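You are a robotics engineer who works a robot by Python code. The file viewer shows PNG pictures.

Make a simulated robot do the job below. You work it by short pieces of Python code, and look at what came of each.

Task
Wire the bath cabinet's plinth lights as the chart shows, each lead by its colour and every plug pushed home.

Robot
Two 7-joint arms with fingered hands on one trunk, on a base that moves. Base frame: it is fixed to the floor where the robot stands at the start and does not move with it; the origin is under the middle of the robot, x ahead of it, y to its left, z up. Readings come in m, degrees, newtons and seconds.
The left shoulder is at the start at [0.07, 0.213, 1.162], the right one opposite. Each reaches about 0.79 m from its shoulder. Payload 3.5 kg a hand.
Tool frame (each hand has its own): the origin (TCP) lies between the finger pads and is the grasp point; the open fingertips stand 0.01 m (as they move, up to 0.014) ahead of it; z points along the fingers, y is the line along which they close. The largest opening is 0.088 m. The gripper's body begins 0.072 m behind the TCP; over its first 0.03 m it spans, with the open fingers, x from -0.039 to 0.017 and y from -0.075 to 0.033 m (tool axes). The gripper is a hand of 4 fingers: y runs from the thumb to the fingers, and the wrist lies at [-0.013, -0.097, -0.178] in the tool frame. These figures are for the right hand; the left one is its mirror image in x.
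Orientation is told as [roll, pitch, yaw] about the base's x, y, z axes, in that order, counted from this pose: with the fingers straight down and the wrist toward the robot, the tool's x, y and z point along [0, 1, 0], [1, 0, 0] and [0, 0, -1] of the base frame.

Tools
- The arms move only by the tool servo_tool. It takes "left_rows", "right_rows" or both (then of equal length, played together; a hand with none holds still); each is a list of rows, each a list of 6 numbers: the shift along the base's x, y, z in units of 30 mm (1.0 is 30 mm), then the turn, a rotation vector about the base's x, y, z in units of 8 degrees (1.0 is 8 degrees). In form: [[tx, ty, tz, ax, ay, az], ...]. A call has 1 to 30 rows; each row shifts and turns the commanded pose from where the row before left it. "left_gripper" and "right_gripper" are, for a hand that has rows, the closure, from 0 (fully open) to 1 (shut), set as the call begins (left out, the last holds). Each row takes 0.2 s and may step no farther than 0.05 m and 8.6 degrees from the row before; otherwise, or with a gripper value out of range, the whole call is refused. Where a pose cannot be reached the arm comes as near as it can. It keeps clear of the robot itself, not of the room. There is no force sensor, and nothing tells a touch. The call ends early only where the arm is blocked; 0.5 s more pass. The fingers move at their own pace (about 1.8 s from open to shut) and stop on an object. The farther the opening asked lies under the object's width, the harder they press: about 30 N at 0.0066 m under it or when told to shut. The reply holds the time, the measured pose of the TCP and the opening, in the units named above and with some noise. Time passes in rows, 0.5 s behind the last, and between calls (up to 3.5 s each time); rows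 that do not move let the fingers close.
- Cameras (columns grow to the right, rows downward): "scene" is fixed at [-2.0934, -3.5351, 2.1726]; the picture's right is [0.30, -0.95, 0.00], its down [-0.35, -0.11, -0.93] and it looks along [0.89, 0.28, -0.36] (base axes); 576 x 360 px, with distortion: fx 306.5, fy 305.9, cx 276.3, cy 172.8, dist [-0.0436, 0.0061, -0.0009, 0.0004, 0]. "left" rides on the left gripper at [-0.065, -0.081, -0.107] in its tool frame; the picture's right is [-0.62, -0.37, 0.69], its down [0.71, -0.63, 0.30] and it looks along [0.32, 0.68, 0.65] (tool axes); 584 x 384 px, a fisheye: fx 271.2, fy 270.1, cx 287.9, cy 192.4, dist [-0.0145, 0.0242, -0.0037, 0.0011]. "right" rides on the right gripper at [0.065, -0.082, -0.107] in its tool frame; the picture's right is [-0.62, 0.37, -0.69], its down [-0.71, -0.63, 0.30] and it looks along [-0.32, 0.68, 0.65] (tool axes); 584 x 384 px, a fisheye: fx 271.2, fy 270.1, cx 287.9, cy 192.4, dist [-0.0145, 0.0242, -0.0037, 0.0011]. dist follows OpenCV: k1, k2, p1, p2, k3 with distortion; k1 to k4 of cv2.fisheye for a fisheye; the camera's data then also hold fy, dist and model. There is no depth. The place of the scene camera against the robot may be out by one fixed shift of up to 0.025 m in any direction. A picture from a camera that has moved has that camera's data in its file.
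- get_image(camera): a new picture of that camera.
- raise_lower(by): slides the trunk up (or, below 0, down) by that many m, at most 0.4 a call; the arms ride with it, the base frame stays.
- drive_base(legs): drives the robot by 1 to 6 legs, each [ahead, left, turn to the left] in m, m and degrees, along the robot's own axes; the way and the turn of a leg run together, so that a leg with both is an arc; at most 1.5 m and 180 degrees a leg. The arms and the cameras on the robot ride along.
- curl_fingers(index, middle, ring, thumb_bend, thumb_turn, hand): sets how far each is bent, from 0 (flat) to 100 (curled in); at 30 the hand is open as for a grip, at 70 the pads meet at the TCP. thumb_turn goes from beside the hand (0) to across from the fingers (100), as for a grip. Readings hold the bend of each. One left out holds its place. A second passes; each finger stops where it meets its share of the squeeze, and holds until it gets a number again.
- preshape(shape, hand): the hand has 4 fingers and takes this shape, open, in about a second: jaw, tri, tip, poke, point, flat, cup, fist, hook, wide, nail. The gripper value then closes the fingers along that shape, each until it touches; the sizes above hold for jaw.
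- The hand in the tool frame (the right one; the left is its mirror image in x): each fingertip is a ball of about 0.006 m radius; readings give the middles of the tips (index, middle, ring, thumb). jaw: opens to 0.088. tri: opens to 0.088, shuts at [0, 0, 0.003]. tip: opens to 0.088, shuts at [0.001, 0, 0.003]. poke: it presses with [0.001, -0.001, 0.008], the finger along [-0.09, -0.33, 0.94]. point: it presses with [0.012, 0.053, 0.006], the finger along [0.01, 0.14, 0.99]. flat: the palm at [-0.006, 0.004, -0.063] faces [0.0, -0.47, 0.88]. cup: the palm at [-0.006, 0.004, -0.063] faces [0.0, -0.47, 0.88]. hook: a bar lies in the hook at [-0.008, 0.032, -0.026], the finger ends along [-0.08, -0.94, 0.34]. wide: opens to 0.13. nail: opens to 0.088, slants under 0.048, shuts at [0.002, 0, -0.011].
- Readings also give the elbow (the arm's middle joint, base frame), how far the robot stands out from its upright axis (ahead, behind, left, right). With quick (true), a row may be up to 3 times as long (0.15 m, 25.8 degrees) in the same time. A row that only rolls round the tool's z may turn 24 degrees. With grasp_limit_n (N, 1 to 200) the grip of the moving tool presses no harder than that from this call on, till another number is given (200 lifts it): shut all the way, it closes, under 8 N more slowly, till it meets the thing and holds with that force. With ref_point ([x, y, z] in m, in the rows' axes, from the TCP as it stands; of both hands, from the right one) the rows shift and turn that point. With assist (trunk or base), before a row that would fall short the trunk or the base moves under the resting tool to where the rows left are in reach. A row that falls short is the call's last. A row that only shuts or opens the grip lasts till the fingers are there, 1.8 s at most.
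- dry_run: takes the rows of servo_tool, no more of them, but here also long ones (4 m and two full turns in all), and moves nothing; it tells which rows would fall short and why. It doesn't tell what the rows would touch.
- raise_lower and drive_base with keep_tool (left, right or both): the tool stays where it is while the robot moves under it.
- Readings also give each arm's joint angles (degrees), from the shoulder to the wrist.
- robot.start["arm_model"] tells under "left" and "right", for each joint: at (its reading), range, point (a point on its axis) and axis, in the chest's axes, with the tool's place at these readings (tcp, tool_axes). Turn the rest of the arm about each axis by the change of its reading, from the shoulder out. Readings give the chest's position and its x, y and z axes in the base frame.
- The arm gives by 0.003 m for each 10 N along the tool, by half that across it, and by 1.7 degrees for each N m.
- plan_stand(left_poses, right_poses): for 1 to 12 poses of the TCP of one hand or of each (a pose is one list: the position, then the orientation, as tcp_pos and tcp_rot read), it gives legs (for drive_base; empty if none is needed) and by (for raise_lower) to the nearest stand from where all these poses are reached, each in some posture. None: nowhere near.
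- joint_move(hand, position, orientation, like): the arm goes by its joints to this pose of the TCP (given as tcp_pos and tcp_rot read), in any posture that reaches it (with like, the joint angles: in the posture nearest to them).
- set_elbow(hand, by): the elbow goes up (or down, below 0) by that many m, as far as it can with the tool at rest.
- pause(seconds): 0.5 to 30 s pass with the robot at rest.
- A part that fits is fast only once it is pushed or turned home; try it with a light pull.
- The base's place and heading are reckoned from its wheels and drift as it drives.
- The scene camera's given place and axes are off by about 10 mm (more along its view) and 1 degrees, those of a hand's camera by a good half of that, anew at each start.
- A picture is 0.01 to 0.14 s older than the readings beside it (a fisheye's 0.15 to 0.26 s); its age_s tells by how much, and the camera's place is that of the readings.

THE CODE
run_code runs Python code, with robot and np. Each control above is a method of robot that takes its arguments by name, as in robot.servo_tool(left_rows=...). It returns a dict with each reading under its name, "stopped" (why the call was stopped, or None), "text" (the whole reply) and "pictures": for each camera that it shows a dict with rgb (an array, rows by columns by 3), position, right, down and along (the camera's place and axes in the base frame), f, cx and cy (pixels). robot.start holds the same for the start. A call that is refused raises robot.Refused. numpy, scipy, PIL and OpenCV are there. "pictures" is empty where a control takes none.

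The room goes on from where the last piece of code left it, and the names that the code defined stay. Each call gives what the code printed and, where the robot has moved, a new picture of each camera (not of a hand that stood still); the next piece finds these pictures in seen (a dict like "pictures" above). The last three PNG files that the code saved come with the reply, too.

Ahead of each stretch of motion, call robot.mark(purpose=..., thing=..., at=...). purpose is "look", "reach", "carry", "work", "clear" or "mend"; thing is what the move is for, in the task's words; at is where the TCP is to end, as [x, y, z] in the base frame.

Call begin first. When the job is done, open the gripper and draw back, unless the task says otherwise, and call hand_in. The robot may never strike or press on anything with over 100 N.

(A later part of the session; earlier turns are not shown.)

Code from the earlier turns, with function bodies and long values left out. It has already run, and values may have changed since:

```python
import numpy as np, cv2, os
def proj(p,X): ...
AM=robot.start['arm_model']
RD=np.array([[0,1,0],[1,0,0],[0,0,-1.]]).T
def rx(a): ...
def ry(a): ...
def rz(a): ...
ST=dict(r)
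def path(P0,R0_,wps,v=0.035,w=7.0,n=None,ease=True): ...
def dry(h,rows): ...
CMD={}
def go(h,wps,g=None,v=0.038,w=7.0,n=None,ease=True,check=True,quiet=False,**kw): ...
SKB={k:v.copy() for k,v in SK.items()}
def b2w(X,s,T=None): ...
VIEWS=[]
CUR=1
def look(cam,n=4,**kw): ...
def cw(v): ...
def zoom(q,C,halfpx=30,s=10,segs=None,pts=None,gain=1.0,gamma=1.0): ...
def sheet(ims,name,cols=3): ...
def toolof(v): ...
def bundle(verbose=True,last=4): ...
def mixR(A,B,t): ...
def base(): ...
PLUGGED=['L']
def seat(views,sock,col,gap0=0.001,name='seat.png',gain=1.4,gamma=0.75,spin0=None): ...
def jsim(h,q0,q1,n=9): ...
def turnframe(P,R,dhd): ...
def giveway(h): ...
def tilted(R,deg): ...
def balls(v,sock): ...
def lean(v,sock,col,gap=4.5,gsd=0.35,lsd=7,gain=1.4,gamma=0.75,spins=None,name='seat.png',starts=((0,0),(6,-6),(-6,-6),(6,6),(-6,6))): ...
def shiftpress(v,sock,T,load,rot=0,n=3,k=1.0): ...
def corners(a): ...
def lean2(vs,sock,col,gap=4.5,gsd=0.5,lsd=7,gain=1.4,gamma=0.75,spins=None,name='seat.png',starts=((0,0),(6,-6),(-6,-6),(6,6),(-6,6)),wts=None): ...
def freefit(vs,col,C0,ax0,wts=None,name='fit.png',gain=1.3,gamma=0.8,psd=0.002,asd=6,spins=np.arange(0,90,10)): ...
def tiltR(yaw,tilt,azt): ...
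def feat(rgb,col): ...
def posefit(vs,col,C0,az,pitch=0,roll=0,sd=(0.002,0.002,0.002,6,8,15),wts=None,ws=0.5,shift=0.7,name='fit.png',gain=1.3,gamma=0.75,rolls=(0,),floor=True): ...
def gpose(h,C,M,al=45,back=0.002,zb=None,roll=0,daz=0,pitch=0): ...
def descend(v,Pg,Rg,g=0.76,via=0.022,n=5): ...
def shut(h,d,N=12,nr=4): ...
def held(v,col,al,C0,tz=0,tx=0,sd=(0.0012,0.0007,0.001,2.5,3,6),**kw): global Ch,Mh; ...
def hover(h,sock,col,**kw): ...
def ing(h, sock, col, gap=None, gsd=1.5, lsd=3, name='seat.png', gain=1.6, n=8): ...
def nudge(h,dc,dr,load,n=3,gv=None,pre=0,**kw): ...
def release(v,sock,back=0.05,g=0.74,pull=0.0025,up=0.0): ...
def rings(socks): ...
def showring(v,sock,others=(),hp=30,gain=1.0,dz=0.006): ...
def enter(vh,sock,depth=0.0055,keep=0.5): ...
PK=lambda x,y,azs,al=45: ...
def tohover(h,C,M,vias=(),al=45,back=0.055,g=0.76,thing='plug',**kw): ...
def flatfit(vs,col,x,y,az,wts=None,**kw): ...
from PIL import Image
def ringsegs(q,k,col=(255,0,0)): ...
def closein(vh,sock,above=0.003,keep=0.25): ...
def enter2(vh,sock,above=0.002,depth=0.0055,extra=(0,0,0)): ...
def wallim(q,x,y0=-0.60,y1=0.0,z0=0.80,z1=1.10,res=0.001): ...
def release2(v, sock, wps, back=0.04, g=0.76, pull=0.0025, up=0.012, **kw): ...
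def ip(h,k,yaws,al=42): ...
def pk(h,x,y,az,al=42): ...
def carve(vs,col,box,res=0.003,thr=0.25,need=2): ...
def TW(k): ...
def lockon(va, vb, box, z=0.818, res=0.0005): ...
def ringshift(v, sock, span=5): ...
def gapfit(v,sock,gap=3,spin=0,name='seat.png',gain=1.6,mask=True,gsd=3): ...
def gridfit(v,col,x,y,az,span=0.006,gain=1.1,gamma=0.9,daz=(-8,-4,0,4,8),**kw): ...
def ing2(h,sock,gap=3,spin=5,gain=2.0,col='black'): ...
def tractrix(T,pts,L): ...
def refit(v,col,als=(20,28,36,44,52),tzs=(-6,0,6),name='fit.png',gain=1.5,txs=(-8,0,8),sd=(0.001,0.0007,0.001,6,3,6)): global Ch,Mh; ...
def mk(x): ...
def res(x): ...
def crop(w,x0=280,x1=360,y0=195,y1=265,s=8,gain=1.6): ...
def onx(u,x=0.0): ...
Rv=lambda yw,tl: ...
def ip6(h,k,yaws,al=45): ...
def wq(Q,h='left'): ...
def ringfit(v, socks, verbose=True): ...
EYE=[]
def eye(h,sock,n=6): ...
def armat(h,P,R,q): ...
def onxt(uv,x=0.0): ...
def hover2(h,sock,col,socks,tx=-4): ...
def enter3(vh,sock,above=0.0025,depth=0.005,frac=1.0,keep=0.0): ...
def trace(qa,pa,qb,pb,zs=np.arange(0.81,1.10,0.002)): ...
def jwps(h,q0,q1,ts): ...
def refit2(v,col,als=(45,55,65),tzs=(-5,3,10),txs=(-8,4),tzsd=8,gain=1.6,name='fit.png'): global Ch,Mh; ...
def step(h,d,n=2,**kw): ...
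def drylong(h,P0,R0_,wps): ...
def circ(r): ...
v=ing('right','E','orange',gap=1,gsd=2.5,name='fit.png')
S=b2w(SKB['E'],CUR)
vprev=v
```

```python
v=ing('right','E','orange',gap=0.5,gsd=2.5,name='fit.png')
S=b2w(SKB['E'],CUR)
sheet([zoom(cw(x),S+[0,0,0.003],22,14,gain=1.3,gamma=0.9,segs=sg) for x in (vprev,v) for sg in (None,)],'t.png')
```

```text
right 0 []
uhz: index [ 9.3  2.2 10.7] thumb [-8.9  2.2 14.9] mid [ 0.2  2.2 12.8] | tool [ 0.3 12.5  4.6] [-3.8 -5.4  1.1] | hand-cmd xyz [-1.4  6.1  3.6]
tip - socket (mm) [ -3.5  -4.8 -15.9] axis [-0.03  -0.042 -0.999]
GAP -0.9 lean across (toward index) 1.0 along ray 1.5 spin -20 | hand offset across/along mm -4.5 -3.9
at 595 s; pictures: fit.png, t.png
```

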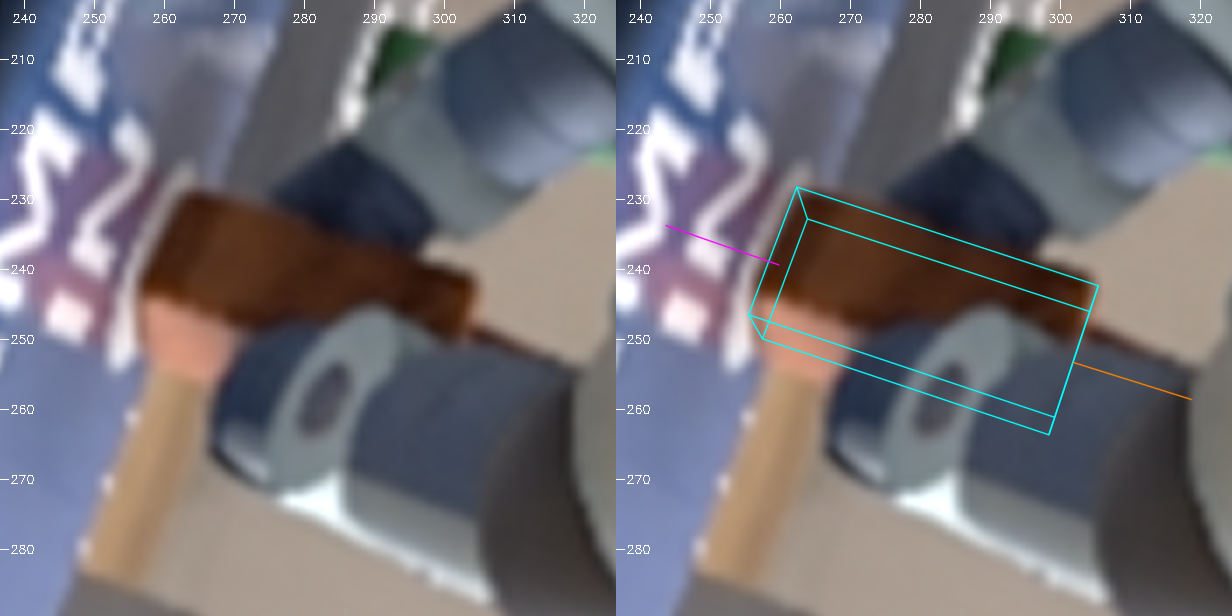

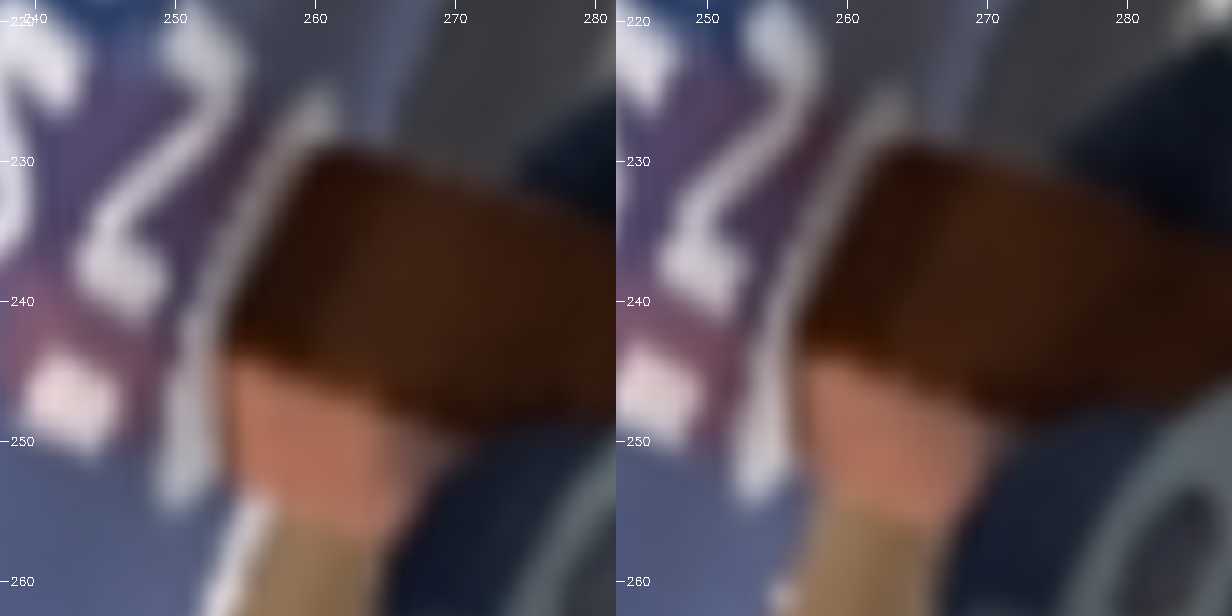

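```python
T=TW('T3'); print(T)
R=CMD['right'][1]
wo=[((0.57,-0.172,0.905),R),((0.50,-0.16,0.915),R)]
Pt,Rt=toolof(v)
print(drylong('right',CMD['right'][0],R,[(Pt-R[:,2]*0.03+[0,0,0.002],R)]+wo))
```

```text
(array([ 0.9822, -0.6443,  0.8182]), np.float64(-50.109357308168214))
3 every row is in reach
every row is in reach
at 595 s; pictures: scene
```

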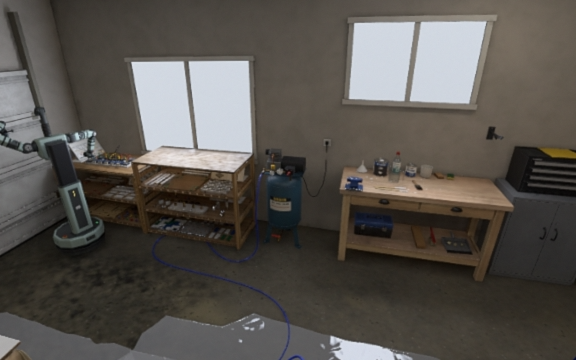

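```python
EYE[:]=[]
robot.mark(purpose='work',thing='light pull on the orange plug in LAMP E IN',at=list(map(float,Pt+[0,0,0.002])))
r=release2(v,'E',wo,back=0.03,up=0.002,pull=0.002,n=9)
```

```text
right 2 rows; stopped None pos [ 0.6501 -0.1938  0.8725] err mm [-0.6  0.3 -0.6] rot err [ 0.  -0.3  0.1] w 0.0005 q [90.9, 75.9, 13.7, 109.7, -36.7, 72.1, -119.0] chest z 1.2747
right 11 rows; stopped None pos [ 0.4982 -0.1597  0.9151] err [-1.8  0.3  0.1] w 0.022 q [92.5, 42.3, 3.5, 132.6, -49.4, 107.7, -106.9] chest z 1.2738
at 600 s; pictures: scene, right
```

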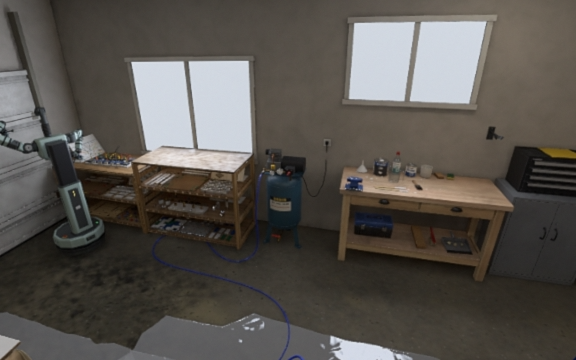

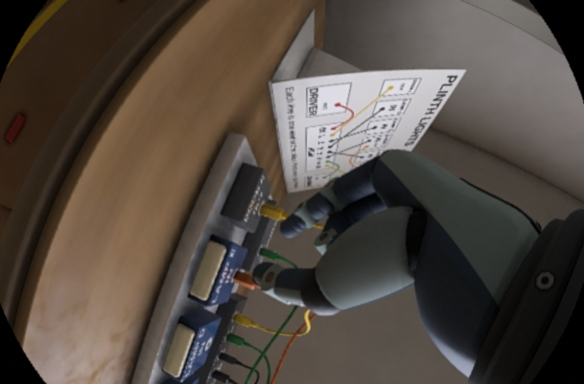

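```python
v=look('right',10,skip=PLUGGED); bundle(last=1); vE=v
g1,i1=seat([v],'E','orange',name=None); g2,i2=seat([v],'COUT','orange',name=None); g3,i3=seat([v],'DOORR','yellow',name=None)
sheet(i1+i2+i3,'seat.png',2)
Image.fromarray(cv2.resize(v['rgb'].astype(np.uint8),None,fx=2,fy=2,interpolation=cv2.INTER_CUBIC)).save('t.png')
```

```text
right 1 ['D']
('left', [-4.1, 3.7, 0.6], [-0.22, -0.25, 0.22]) ('right', [1.1, -0.2, 3.5], [0.64, -0.56, -0.21]) sd [[0.2, 0.2, 0.3], [0.2, 0.2, 0.2]]
stand 13 [ -3.12 -23.24  -3.12] z 0.8581
  right 13 1 rms 0.01 max 0.02 [ 0.1  0.4 -0.3] [0.02 0.02 0.03]
E gap mm 0.8 lean 0.1 -0.3 spin 31
COUT gap mm 6.1 lean -1.0 -1.5 spin 46
DOORR gap mm 0.8 lean 0.4 -1.2 spin 45
at 600 s; pictures: seat.png, t.png
```

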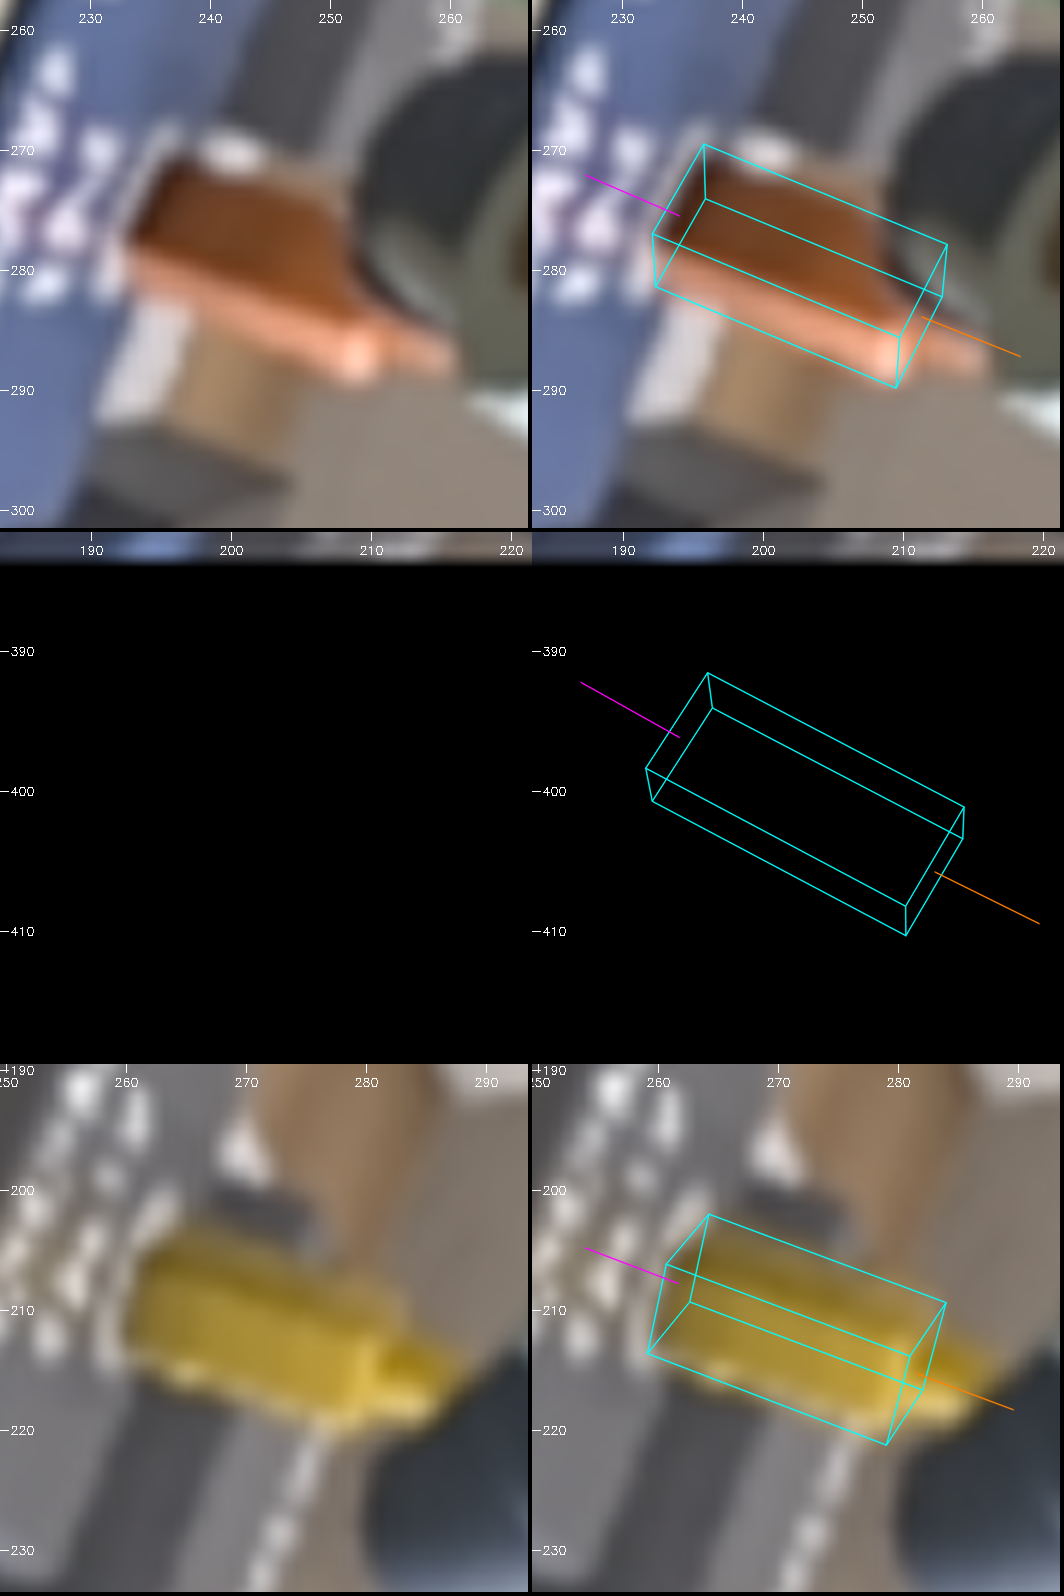

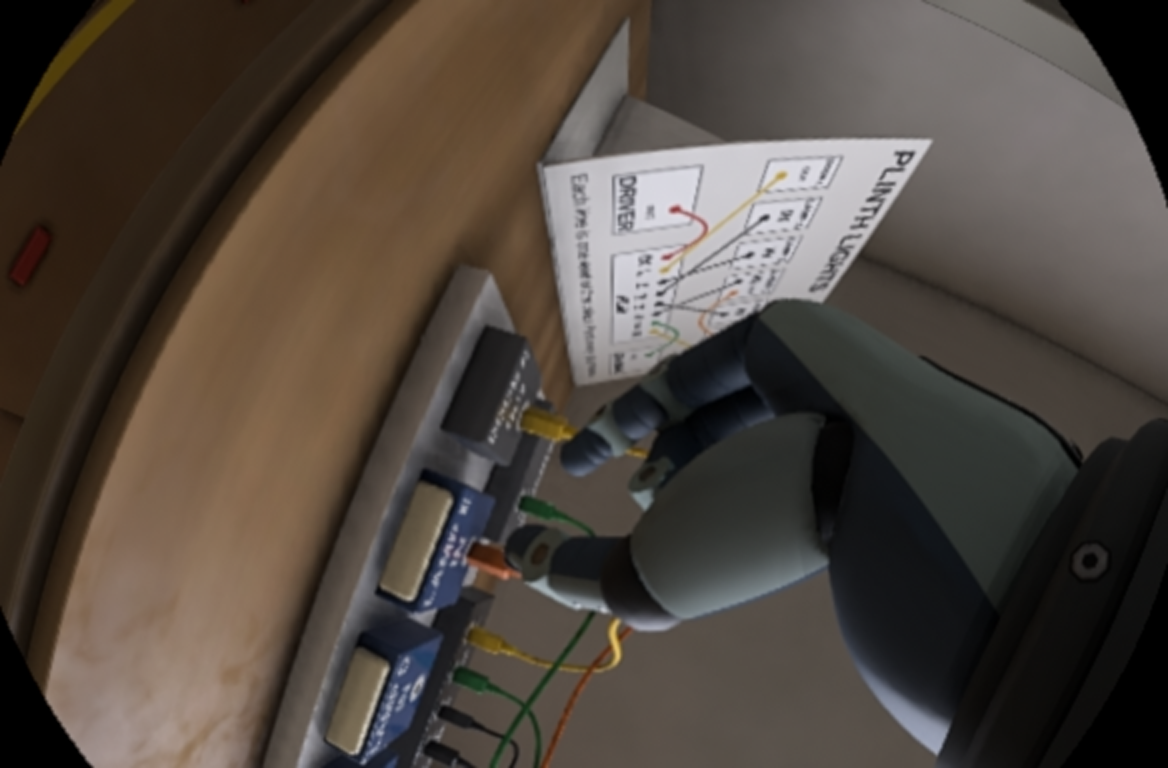

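```python
b=base(); print(b)
Pp=np.array([b[0],b[1],0])+rz(b[2])@np.array([0.35,-0.52,1.32]); Rp=rz(b[2]-60)@rx(-40)@RD
P0,R0_=CMD['right']
R1=rz(42)@rx(-38)@RD; P1=np.array([0.47,-0.215,1.05])
w1=[((0.475,-0.18,0.97),mixR(R0_,R1,0.4)),(P1,R1)]
w2=[((0.50,-0.2,1.2),mixR(R1,Rp,0.5)),(Pp,Rp)]
print(Pp); drylong('right',P0,R0_,w1+w2)
cam=P1+R1@np.array([0.065,-0.082,-0.107]); al=R1@np.array([-0.32,0.68,0.65]); print(cam,al)
for k in ['COUT','D','E','DIM','DOORR']:
    d=b2w(SKB[k],CUR)-cam; dt=R1.T@d; dt/=np.linalg.norm(dt)
    x=dt@[-0.62,0.37,-0.69]; y=dt@[-0.71,-0.63,0.30]; z=dt@[-0.32,0.68,0.65]; th=np.arctan2(np.hypot(x,y),z); print(k,np.round([288+271*th*x/np.hypot(x,y),192+271*th*y/np.hypot(x,y)]),round(np.linalg.norm(d),2))
```

```text
[ 0.0283 -0.3344 72.5   ]
[ 0.6295 -0.157   1.32  ]
4 right hand would fall short: row 1, 2, 3, 4 (row 1: joint 4, 6 at its end (1 is at the shoulder); short by 0.01 m and 1.0 degrees; another posture of the arm reaches the last pose; with assist the robot looks for a place from which the rows are in reach)
[ 0.3307 -0.1828  1.0943] [ 0.9418 -0.0298 -0.3152]
COUT [193. 279.] 0.44
D [198. 233.] 0.42
E [208. 174.] 0.4
DIM [228. 232.] 0.49
DOORR [219. 117.] 0.41
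at 600 s; pictures: scene
```

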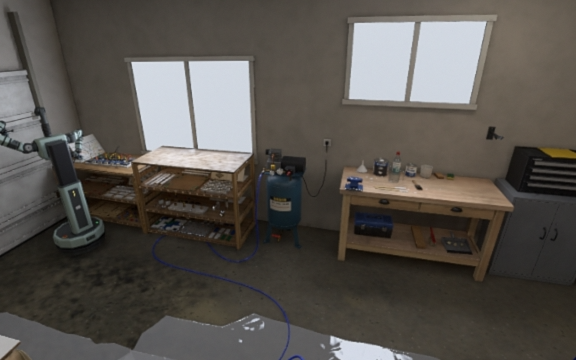

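```python
def inview(P1,R1,keys,h='right'):
    sg=1 if h=='right' else -1
    cam=P1+R1@np.array([0.065*sg,-0.082,-0.107]); out=[]
    for k in keys:
        d=(b2w(SKB[k],CUR) if isinstance(k,str) else np.array(k))-cam; dt=R1.T@d; dt/=np.linalg.norm(dt)
        if h=='right': x=dt@[-0.62,0.37,-0.69]; y=dt@[-0.71,-0.63,0.30]; z=dt@[-0.32,0.68,0.65]
        else: x=dt@[-0.62,-0.37,0.69]; y=dt@[0.71,-0.63,0.30]; z=dt@[0.32,0.68,0.65]
        th=np.arctan2(np.hypot(x,y),z); out.append((k if isinstance(k,str) else '',int(288+271*th*x/np.hypot(x,y)),int(192+271*th*y/np.hypot(x,y)),round(float(np.linalg.norm(d)),2)))
    print(np.round(cam,2),out)
for (pa,pb,yw,tl) in [((0.51,-0.11,0.98),(0.56,-0.10,1.10),40,-30),((0.51,-0.11,0.98),(0.58,-0.13,1.10),30,-25),((0.50,-0.10,0.98),(0.55,-0.08,1.08),25,-25),((0.52,-0.12,0.99),(0.60,-0.14,1.12),35,-20)]:
    R1=rz(yw)@rx(tl)@RD; P1=np.array(pb)
    w1=[(pa,mixR(R0_,R1,0.4)),(P1,R1)]; w2=[(Pp,Rp)]
    print(pa,pb,yw,tl); drylong('right',P0,R0_,w1+w2); inview(P1,R1,['COUT','D','E','DIM','3'])
```

```text
(0.51, -0.11, 0.98) (0.56, -0.1, 1.1) 40 -30
3 right hand would fall short: row 2, 3 (row 2: joint 6 at its end (1 is at the shoulder); short by 0.075 m and 10.0 degrees; another posture of the arm reaches the last pose; with assist the robot looks for a place from which the rows are in reach)
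[ 0.43 -0.07  1.16] [('COUT', 159, 356, 0.48), ('D', 154, 317, 0.44), ('E', 149, 262, 0.4), ('DIM', 193, 304, 0.49), ('3', 195, 336, 0.53)]
(0.51, -0.11, 0.98) (0.58, -0.13, 1.1) 30 -25
3 right hand would fall short: row 2, 3 (row 2: joint 3, 6 at its end (1 is at the shoulder); short by 0.082 m and 14.0 degrees; another posture of the arm reaches the last pose; with assist the robot looks for a place from which the rows are in reach)
[ 0.46 -0.08  1.17] [('COUT', 181, 339, 0.47), ('D', 168, 300, 0.42), ('E', 155, 243, 0.39), ('DIM', 209, 281, 0.48), ('3', 215, 313, 0.51)]
(0.5, -0.1, 0.98) (0.55, -0.08, 1.08) 25 -25
3 right hand would fall short: row 2, 3 (row 2: joint 6 at its end (1 is at the shoulder); short by 0.103 m and 24.0 degrees; another posture of the arm reaches the last pose; with assist the robot looks for a place from which the rows are in reach)
[ 0.43 -0.02  1.15] [('COUT', 215, 344, 0.5), ('D', 204, 312, 0.45), ('E', 189, 264, 0.41), ('DIM', 237, 288, 0.51), ('3', 244, 316, 0.55)]
(0.52, -0.12, 0.99) (0.6, -0.14, 1.12) 35 -20
3 right hand would fall short: row 2, 3 (row 2: joint 5, 6, 7 at its end (1 is at the shoulder); short by 0.077 m and 12.0 degrees; another posture of the arm reaches the last pose; with assist the robot looks for a place from which the rows are in reach)
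[ 0.48 -0.11  1.2 ] [('COUT', 170, 354, 0.46), ('D', 157, 313, 0.42), ('E', 144, 254, 0.39), ('DIM', 201, 297, 0.47), ('3', 209, 331, 0.5)]
at 600 s; pictures: scene
```

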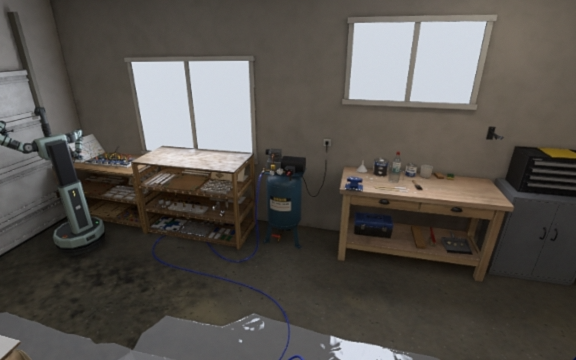

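```python
print(AM['right']['range'])
for (pa,pb,yw,tl) in [((0.51,-0.11,0.98),(0.60,-0.08,1.17),62,-60),((0.51,-0.11,0.98),(0.58,-0.05,1.17),70,-65),((0.51,-0.11,0.98),(0.64,-0.12,1.17),50,-60),((0.51,-0.11,0.98),(0.64,-0.12,1.17),62,-70)]:
    R1=rz(yw)@rx(tl)@RD; P1=np.array(pb)
    w1=[(pa,mixR(R0_,R1,0.4)),(P1,R1)]
    print(pa,pb,yw,tl); drylong('right',P0,R0_,w1); inview(P1,R1,['COUT','D','E','DIM','3']); armat('right',P1,R1,np.array(ST['right_joint angles']))
```

```text
[[-66.0, 170.0], [-23.0, 147.0], [-147.0, 147.0], [2.0, 144.0], [-84.0, 84.0], [-115.0, 115.0], [-172.0, 172.0]]
(0.51, -0.11, 0.98) (0.6, -0.08, 1.17) 62 -60
2 right hand would fall short: row 2 (row 2: joint 3, 7 at its end (1 is at the shoulder); short by 0.055 m and 2.0 degrees; another posture of the arm reaches the last pose; with assist the robot looks for a place from which the rows are in reach)
[ 0.45 -0.09  1.17] [('COUT', -32, 296, 0.46), ('D', -22, 248, 0.42), ('E', 0, 185, 0.38), ('DIM', 21, 258, 0.47), ('3', 10, 294, 0.51)]
q [  28.   82.  144.  139.  -37.  112. -169.] e 0.1622 elbow [ 0.55 -0.38  1.24] j5 [ 0.44 -0.18  1.23] wrist [ 0.41 -0.13  1.27] j7 [ 0.46 -0.11  1.25]
(0.51, -0.11, 0.98) (0.58, -0.05, 1.17) 70 -65
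2 right hand would fall short: row 2 (row 2: joint 3, 7 at its end (1 is at the shoulder); short by 0.04 m and 2.0 degrees; another posture of the arm reaches the last pose; with assist the robot looks for a place from which the rows are in reach)
[ 0.44 -0.08  1.16] [('COUT', -64, 303, 0.47), ('D', -51, 256, 0.42), ('E', -25, 195, 0.39), ('DIM', -9, 269, 0.48), ('3', -22, 304, 0.51)]
q [  33.   71.  144.  133.   -0.  109. -169.] e 0.0177 elbow [ 0.54 -0.34  1.19] j5 [ 0.43 -0.14  1.22] wrist [ 0.39 -0.09  1.24] j7 [ 0.44 -0.07  1.22]
(0.51, -0.11, 0.98) (0.64, -0.12, 1.17) 50 -60
2 right hand would fall short: row 2 (row 2: joint 6, 7 at its end (1 is at the shoulder); short by 0.074 m and 3.0 degrees; another posture of the arm reaches the last pose; with assist the robot looks for a place from which the rows are in reach)
[ 0.49 -0.1   1.17] [('COUT', -20, 266, 0.44), ('D', -15, 214, 0.4), ('E', 2, 144, 0.36), ('DIM', 33, 219, 0.44), ('3', 25, 258, 0.48)]
q [  29.   81.  144.  129.  -17.  112. -169.] e 0.0640 elbow [ 0.55 -0.37  1.23] j5 [ 0.47 -0.16  1.23] wrist [ 0.44 -0.1   1.25] j7 [ 0.5  -0.09  1.23]
(0.51, -0.11, 0.98) (0.64, -0.12, 1.17) 62 -70
2 right hand would fall short: row 2 (row 2: joint 1, 7 at its end (1 is at the shoulder); short by 0.013 m and 1.0 degrees; another posture of the arm reaches the last pose; with assist the robot looks for a place from which the rows are in reach)
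[ 0.49 -0.13  1.15] [('COUT', -80, 236, 0.4), ('D', -63, 177, 0.36), ('E', -26, 100, 0.34), ('DIM', -15, 196, 0.42), ('3', -31, 239, 0.45)]
q [ 167.  110.   16.  134.   11.  102. -169.] e 0.0094 elbow [ 0.52 -0.41  1.17] j5 [ 0.48 -0.2   1.23] wrist [ 0.45 -0.13  1.23] j7 [ 0.5  -0.12  1.22]
at 600 s; pictures: scene
```

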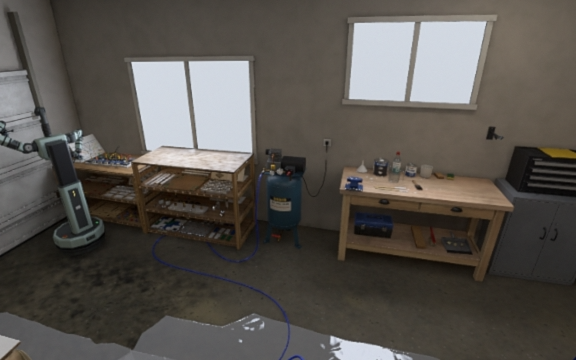

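```python
q0=np.array(ST['right_joint angles'],float); print(q0)
for q1 in ([158,-6,-35,99,41,-38,-17],[150,10,-20,115,-10,30,-60],[150,20,-10,125,-30,60,-90]):
    print(q1); jsim('right',q0,np.array(q1,float),n=8)
```

```text
[  92.5   42.3    3.5  132.6  -49.4  107.7 -106.9]
[158, -6, -35, 99, 41, -38, -17]
  tcp [ 0.499 -0.164  0.919] rpy [-49.  -3.  62.] wrist [ 0.34 -0.2   1.04] j5 [ 0.39 -0.23  1.07] elbow [ 0.51 -0.18  1.26]
  tcp [ 0.495 -0.073  0.915] rpy [-43.  -8.  81.] wrist [ 0.37 -0.17  1.04] j5 [ 0.42 -0.19  1.09] elbow [ 0.49 -0.16  1.3 ]
  tcp [ 0.498 -0.022  0.918] rpy [-38.  -5.  94.] wrist [ 0.41 -0.14  1.06] j5 [ 0.44 -0.15  1.12] elbow [ 0.47 -0.14  1.34]
  tcp [ 0.533 -0.007  0.938] rpy [-36.   5.  98.] wrist [ 0.45 -0.1   1.1 ] j5 [ 0.46 -0.11  1.17] elbow [ 0.44 -0.13  1.39]
  tcp [ 0.594 -0.018  0.994] rpy [-38.  15.  90.] wrist [ 0.49 -0.07  1.16] j5 [ 0.47 -0.08  1.23] elbow [ 0.4  -0.14  1.44]
  tcp [ 0.65  -0.052  1.091] rpy [-44.  19.  69.] wrist [ 0.53 -0.06  1.25] j5 [ 0.48 -0.06  1.31] elbow [ 0.37 -0.15  1.48]
  tcp [ 0.671 -0.105  1.212] rpy [-48.  12.  42.] wrist [ 0.54 -0.06  1.36] j5 [ 0.47 -0.06  1.39] elbow [ 0.32 -0.17  1.51]
  tcp [ 0.643 -0.164  1.326] rpy [-40.   0.  13.] wrist [ 0.53 -0.08  1.47] j5 [ 0.45 -0.08  1.48] elbow [ 0.28 -0.2   1.54]
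[150, 10, -20, 115, -10, 30, -60]
  tcp [ 0.499 -0.164  0.919] rpy [-49.  -3.  62.] wrist [ 0.34 -0.2   1.04] j5 [ 0.39 -0.23  1.07] elbow [ 0.51 -0.18  1.26]
  tcp [ 0.502 -0.09   0.933] rpy [-45. -10.  73.] wrist [ 0.36 -0.17  1.05] j5 [ 0.41 -0.2   1.09] elbow [ 0.5  -0.16  1.29]
  tcp [ 0.501 -0.027  0.956] rpy [-43. -15.  83.] wrist [ 0.37 -0.14  1.07] j5 [ 0.42 -0.17  1.11] elbow [ 0.48 -0.15  1.33]
  tcp [0.502 0.023 0.985] rpy [-42. -17.  92.] wrist [ 0.4  -0.11  1.09] j5 [ 0.44 -0.14  1.15] elbow [ 0.46 -0.15  1.37]
  tcp [0.51 0.06 1.02] rpy [-43. -17.  98.] wrist [ 0.42 -0.09  1.12] j5 [ 0.45 -0.11  1.19] elbow [ 0.44 -0.15  1.41]
  tcp [0.526 0.083 1.062] rpy [-44. -15. 102.] wrist [ 0.44 -0.07  1.17] j5 [ 0.46 -0.1   1.23] elbow [ 0.42 -0.16  1.45]
  tcp [0.549 0.094 1.111] rpy [-45. -12. 102.] wrist [ 0.46 -0.05  1.22] j5 [ 0.46 -0.09  1.29] elbow [ 0.39 -0.17  1.48]
  tcp [0.577 0.09  1.171] rpy [-47. -10.  99.] wrist [ 0.48 -0.05  1.28] j5 [ 0.46 -0.08  1.34] elbow [ 0.36 -0.19  1.51]
[150, 20, -10, 125, -30, 60, -90]
  tcp [ 0.499 -0.164  0.919] rpy [-49.  -3.  62.] wrist [ 0.34 -0.2   1.04] j5 [ 0.39 -0.23  1.07] elbow [ 0.51 -0.18  1.26]
  tcp [ 0.503 -0.099  0.943] rpy [-47. -10.  70.] wrist [ 0.35 -0.17  1.06] j5 [ 0.4  -0.2   1.09] elbow [ 0.5  -0.17  1.29]
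  tcp [ 0.504 -0.04   0.976] rpy [-46. -16.  77.] wrist [ 0.36 -0.14  1.08] j5 [ 0.41 -0.17  1.12] elbow [ 0.49 -0.16  1.33]
  tcp [0.504 0.012 1.017] rpy [-47. -21.  85.] wrist [ 0.37 -0.11  1.11] j5 [ 0.42 -0.15  1.15] elbow [ 0.48 -0.16  1.36]
  tcp [0.502 0.054 1.064] rpy [-49. -25.  93.] wrist [ 0.38 -0.09  1.14] j5 [ 0.43 -0.13  1.18] elbow [ 0.46 -0.16  1.4 ]
  tcp [0.499 0.087 1.114] rpy [-53. -28. 101.] wrist [ 0.39 -0.08  1.17] j5 [ 0.43 -0.11  1.22] elbow [ 0.44 -0.17  1.44]
  tcp [0.498 0.111 1.168] rpy [-57. -29. 108.] wrist [ 0.4  -0.06  1.21] j5 [ 0.43 -0.1   1.26] elbow [ 0.43 -0.19  1.47]
  tcp [0.497 0.126 1.223] rpy [-62. -29. 114.] wrist [ 0.41 -0.05  1.26] j5 [ 0.44 -0.1   1.31] elbow [ 0.4  -0.21  1.5 ]
at 600 s; pictures: none, as the robot has not moved
```

```python
def Rr(r,p,y): return rz(y)@ry(p)@rx(r)@RD
wp=[((0.498,-0.085,0.945),Rr(-44,-8,77)),((0.505,-0.045,1.0),Rr(-42,-8,90)),((0.535,-0.04,1.08),Rr(-44,2,90)),((0.58,-0.06,1.17),Rr(-48,10,72)),((0.61,-0.10,1.25),Rr(-50,8,48))]
drylong('right',P0,R0_,wp)
q=q0.copy()
for P_,R_ in wp: q=armat('right',np.array(P_),R_,q)
rows=path(P0,R0_,wp,0.04,7.5); print(len(rows)); print(dry('right',rows))
print(rz(-base()[2])@(np.array(wp[-1][0])-[*base()[:2],0]))
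```

```text
5 every row is in reach
q [ 106.   36.   -5.  133.  -45.   92. -102.] e 0.0000 elbow [ 0.49 -0.16  1.31] j5 [ 0.41 -0.2   1.11] wrist [ 0.36 -0.17  1.07] j7 [ 0.4  -0.14  1.04]
q [ 128.   41.  -13.  137.  -34.   71. -104.] e 0.0000 elbow [ 0.5  -0.21  1.39] j5 [ 0.44 -0.19  1.17] wrist [ 0.4  -0.16  1.13] j7 [ 0.42 -0.12  1.1 ]
q [148.  12. -16. 137.   8.  44. -52.] e 0.0000 elbow [ 0.37 -0.19  1.5 ] j5 [ 0.41 -0.14  1.29] wrist [ 0.42 -0.13  1.22] j7 [ 0.45 -0.1   1.19]
q [158.  -1. -17. 128.  21.  11. -37.] e 0.0000 elbow [ 0.3  -0.21  1.54] j5 [ 0.39 -0.1   1.37] wrist [ 0.44 -0.09  1.31] j7 [ 0.48 -0.08  1.28]
q [161.  -7. -21. 117.  32. -13. -28.] e 0.0000 elbow [ 0.27 -0.21  1.54] j5 [ 0.4  -0.08  1.42] wrist [ 0.46 -0.07  1.39] j7 [ 0.51 -0.07  1.35]
14
every row is in reach
[ 0.3985 -0.4843  1.25  ]
at 600 s; pictures: scene
```

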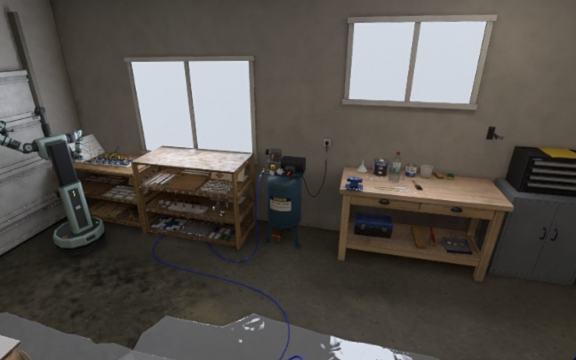

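```python
robot.mark(purpose='clear',thing='right hand up, clear of the leads',at=[0.61,-0.10,1.25])
r=go('right',wp,v=0.04,w=7.5)
```

```text
right 14 rows; stopped None pos [ 0.6103 -0.099   1.2507] err mm [0.3 1.  0.7] rot err [-0.1  0.2 -0. ] w 0.022 q [160.8, -9.5, -25.1, 118.2, 27.2, -13.2, -27.7] chest z 1.2732
at 605 s; pictures: scene, right
```

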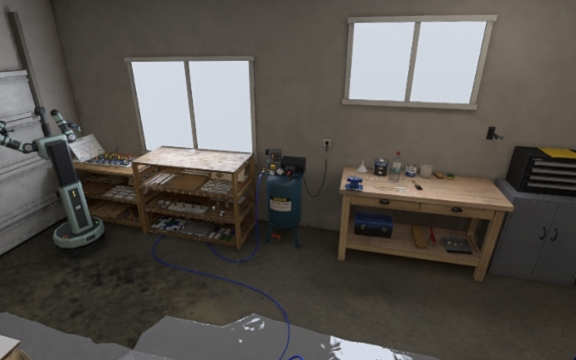

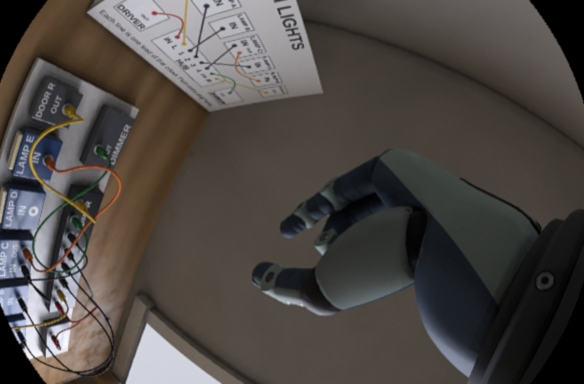

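```python
vTop=look('right',12,skip=PLUGGED); bundle(last=1)
im=vTop['rgb'][40:384,0:170].astype(np.uint8)
Image.fromarray(np.clip(cv2.resize(np.rot90(im).copy(),None,fx=4.2,fy=4.2,interpolation=cv2.INTER_CUBIC).astype(float)*1.3,0,255).astype(np.uint8)).save('t.png')
```

```text
right 1 ['D']
('left', [-4.1, 3.7, 0.6], [-0.22, -0.25, 0.22]) ('right', [1.2, -0.2, 3.4], [0.64, -0.57, -0.21]) sd [[0.2, 0.2, 0.3], [0.2, 0.2, 0.2]]
stand 13 [ -2.97 -23.26  -3.13] z 0.8581
  right 13 1 rms 0.03 max 0.04 [-1.   0.  -0.4] [ 0.02  0.14 -0.04]
(vs, col, box, res=0.003, thr=0.25, need=2)
at 605 s; pictures: t.png
```

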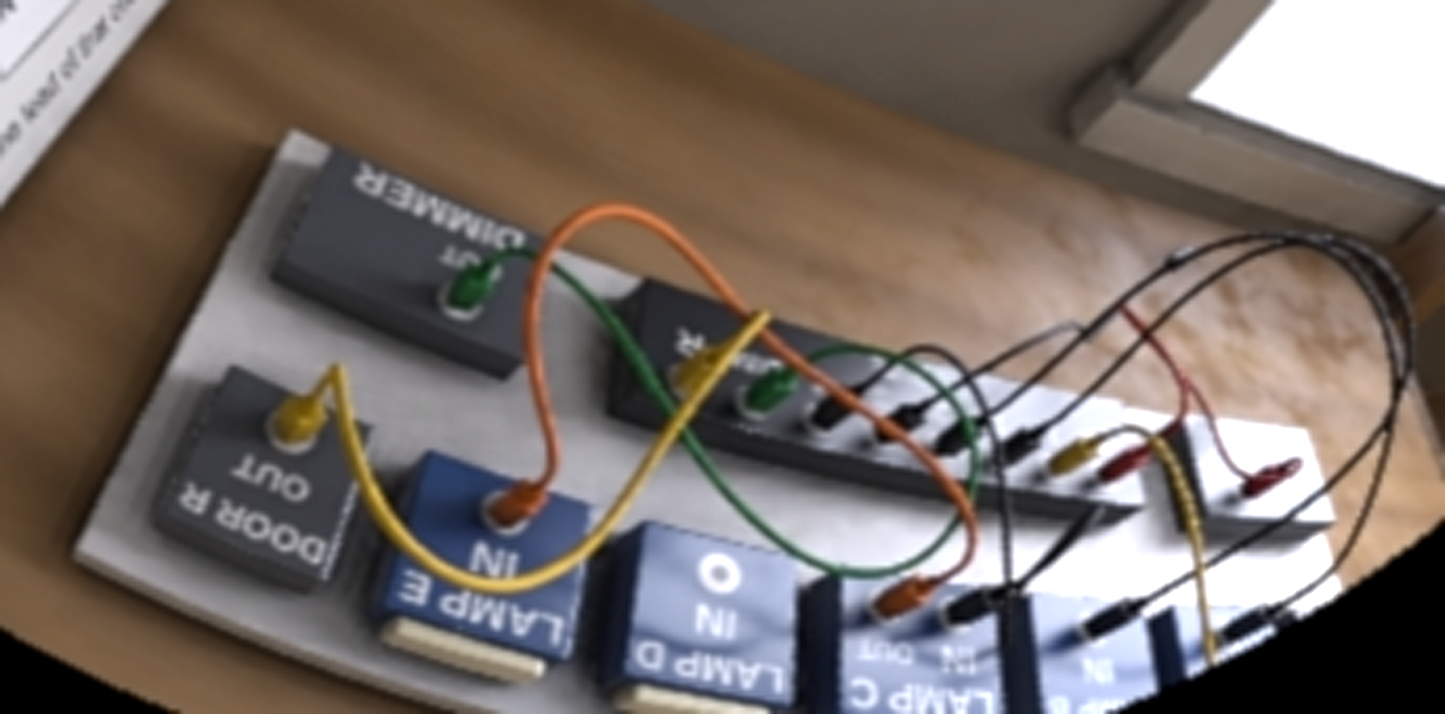

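```python
print(len(VIEWS), VIEWS[0].keys())
for i,w in enumerate(VIEWS):
    if w['stand']>=9:
        q=cw(w); uv=proj(q,np.array([[0.79,-0.5,1.0],[0.98,-0.645,0.82],[0.657,-0.283,0.86]]))
        if q['position'][2]>0.99: print(i,w['cam'],w['stand'],np.round(q['position'],2),np.round(uv).astype(int).tolist())
for k in SKB: print(k,np.round(b2w(SKB[k],CUR),3))
```

```text
305 dict_keys(['p', 'cam', 'stand', 'obs', 'e', 'rgb'])
164 left 9 [ 0.74 -0.64  1.2 ] [[253, 316], [385, 192], [201, 421]]
165 left 10 [ 0.84 -0.65  1.06] [[-64, 341], [338, 262], [-41, 398]]
169 left 10 [ 0.53 -0.56  1.  ] [[268, 312], [334, 179], [496, 471]]
176 left 10 [ 0.8  -0.72  1.16] [[28, 365], [254, 279], [-1, 434]]
180 left 10 [ 0.54 -0.54  1.07] [[264, 160], [322, 59], [435, 350]]
192 left 10 [ 0.64 -0.74  1.1 ] [[129, 917], [39, 515], [481, 795]]
196 left 11 [ 0.25 -0.48  1.12] [[70, 415], [119, 365], [215, 537]]
205 left 11 [ 0.48 -0.58  0.99] [[158, -1], [281, 73], [12, 214]]
217 left 11 [ 0.57 -0.23  1.16] [[284, 204], [312, 228], [511, 237]]
218 right 12 [ 0.63 -0.02  1.37] [[147, 316], [161, 276], [21, 251]]
219 left 12 [0.01 0.1  1.41] [[690, -77], [685, -52], [629, 8]]
233 right 12 [0.86 0.05 1.08] [[656, 473], [527, 437], [539, 732]]
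239 right 12 [ 0.63 -0.06  1.06] [[286, 339], [248, 272], [109, 302]]
240 right 12 [0.51 0.07 1.1 ] [[328, 261], [293, 220], [217, 246]]
241 right 12 [ 0.58 -0.32  0.99] [[-469, 1193], [-67, 850], [375, 533]]
262 right 12 [0.66 0.03 1.02] [[299, 363], [261, 290], [154, 366]]
263 right 12 [ 0.88 -0.3   0.99] [[643, 130], [402, 137], [516, 638]]
273 right 12 [0.47 0.07 1.04] [[316, 354], [278, 311], [218, 322]]
274 right 13 [0.38 0.03 1.05] [[328, 317], [287, 285], [242, 270]]
275 right 13 [ 0.56 -0.13  0.99] [[-242, 178], [-175, 311], [-33, 343]]
286 left 13 [-0.08  0.05  1.41] [[656, -92], [660, -65], [602, -13]]
287 right 13 [ 0.41 -0.28  1.02] [[425, 339], [353, 345], [286, 200]]
288 left 13 [-0.08  0.05  1.41] [[656, -92], [660, -66], [602, -13]]
289 right 13 [ 0.47 -0.12  0.99] [[791, 289], [683, 324], [589, 341]]
304 right 13 [ 0.47 -0.07  1.28] [[104, 348], [108, 321], [32, 211]]
DOORR [ 0.655 -0.109  0.858]
E [ 0.658 -0.194  0.858]
D [ 0.66  -0.284  0.858]
COUT [ 0.663 -0.361  0.858]
CIN [ 0.664 -0.397  0.858]
B [ 0.666 -0.474  0.858]
A [ 0.669 -0.564  0.858]
DOORL [ 0.672 -0.649  0.858]
DIMMER [ 0.745 -0.151  0.858]
R [ 0.749 -0.257  0.858]
DIM [ 0.75  -0.291  0.858]
4 [ 0.751 -0.325  0.858]
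3 [ 0.752 -0.359  0.858]
2 [ 0.753 -0.393  0.858]
1 [ 0.754 -0.427  0.858]
L [ 0.755 -0.461  0.858]
IN [ 0.756 -0.495  0.858]
DRIVER [ 0.759 -0.601  0.858]
at 605 s; pictures: none, as the robot has not moved
```

```python
def grid(ids,name='t.png',s=1.25,gain=1.4,pts=None):
    ims=[]
    for i in ids:
        im=np.clip(cv2.resize(VIEWS[i]['rgb'].astype(np.float32),None,fx=s,fy=s,interpolation=cv2.INTER_CUBIC)*gain,0,255).astype(np.uint8).copy()
        cv2.putText(im,str(i),(8,24),cv2.FONT_HERSHEY_SIMPLEX,0.8,(255,255,0),2)
        if pts is not None:
            for uv in proj(cw(VIEWS[i]),np.array(pts)): cv2.circle(im,tuple(int(round(x)) for x in (uv+0.5)*s-0.5),2,(0,255,255),-1)
        ims.append(im)
    if len(ims)%2: ims.append(ims[0]*0)
    Image.fromarray(np.vstack([np.hstack(ims[i:i+2]) for i in range(0,len(ims),2)])).save(name)
grid([217,218,239,240,274,287])
```

```text
at 605 s; pictures: t.png
```

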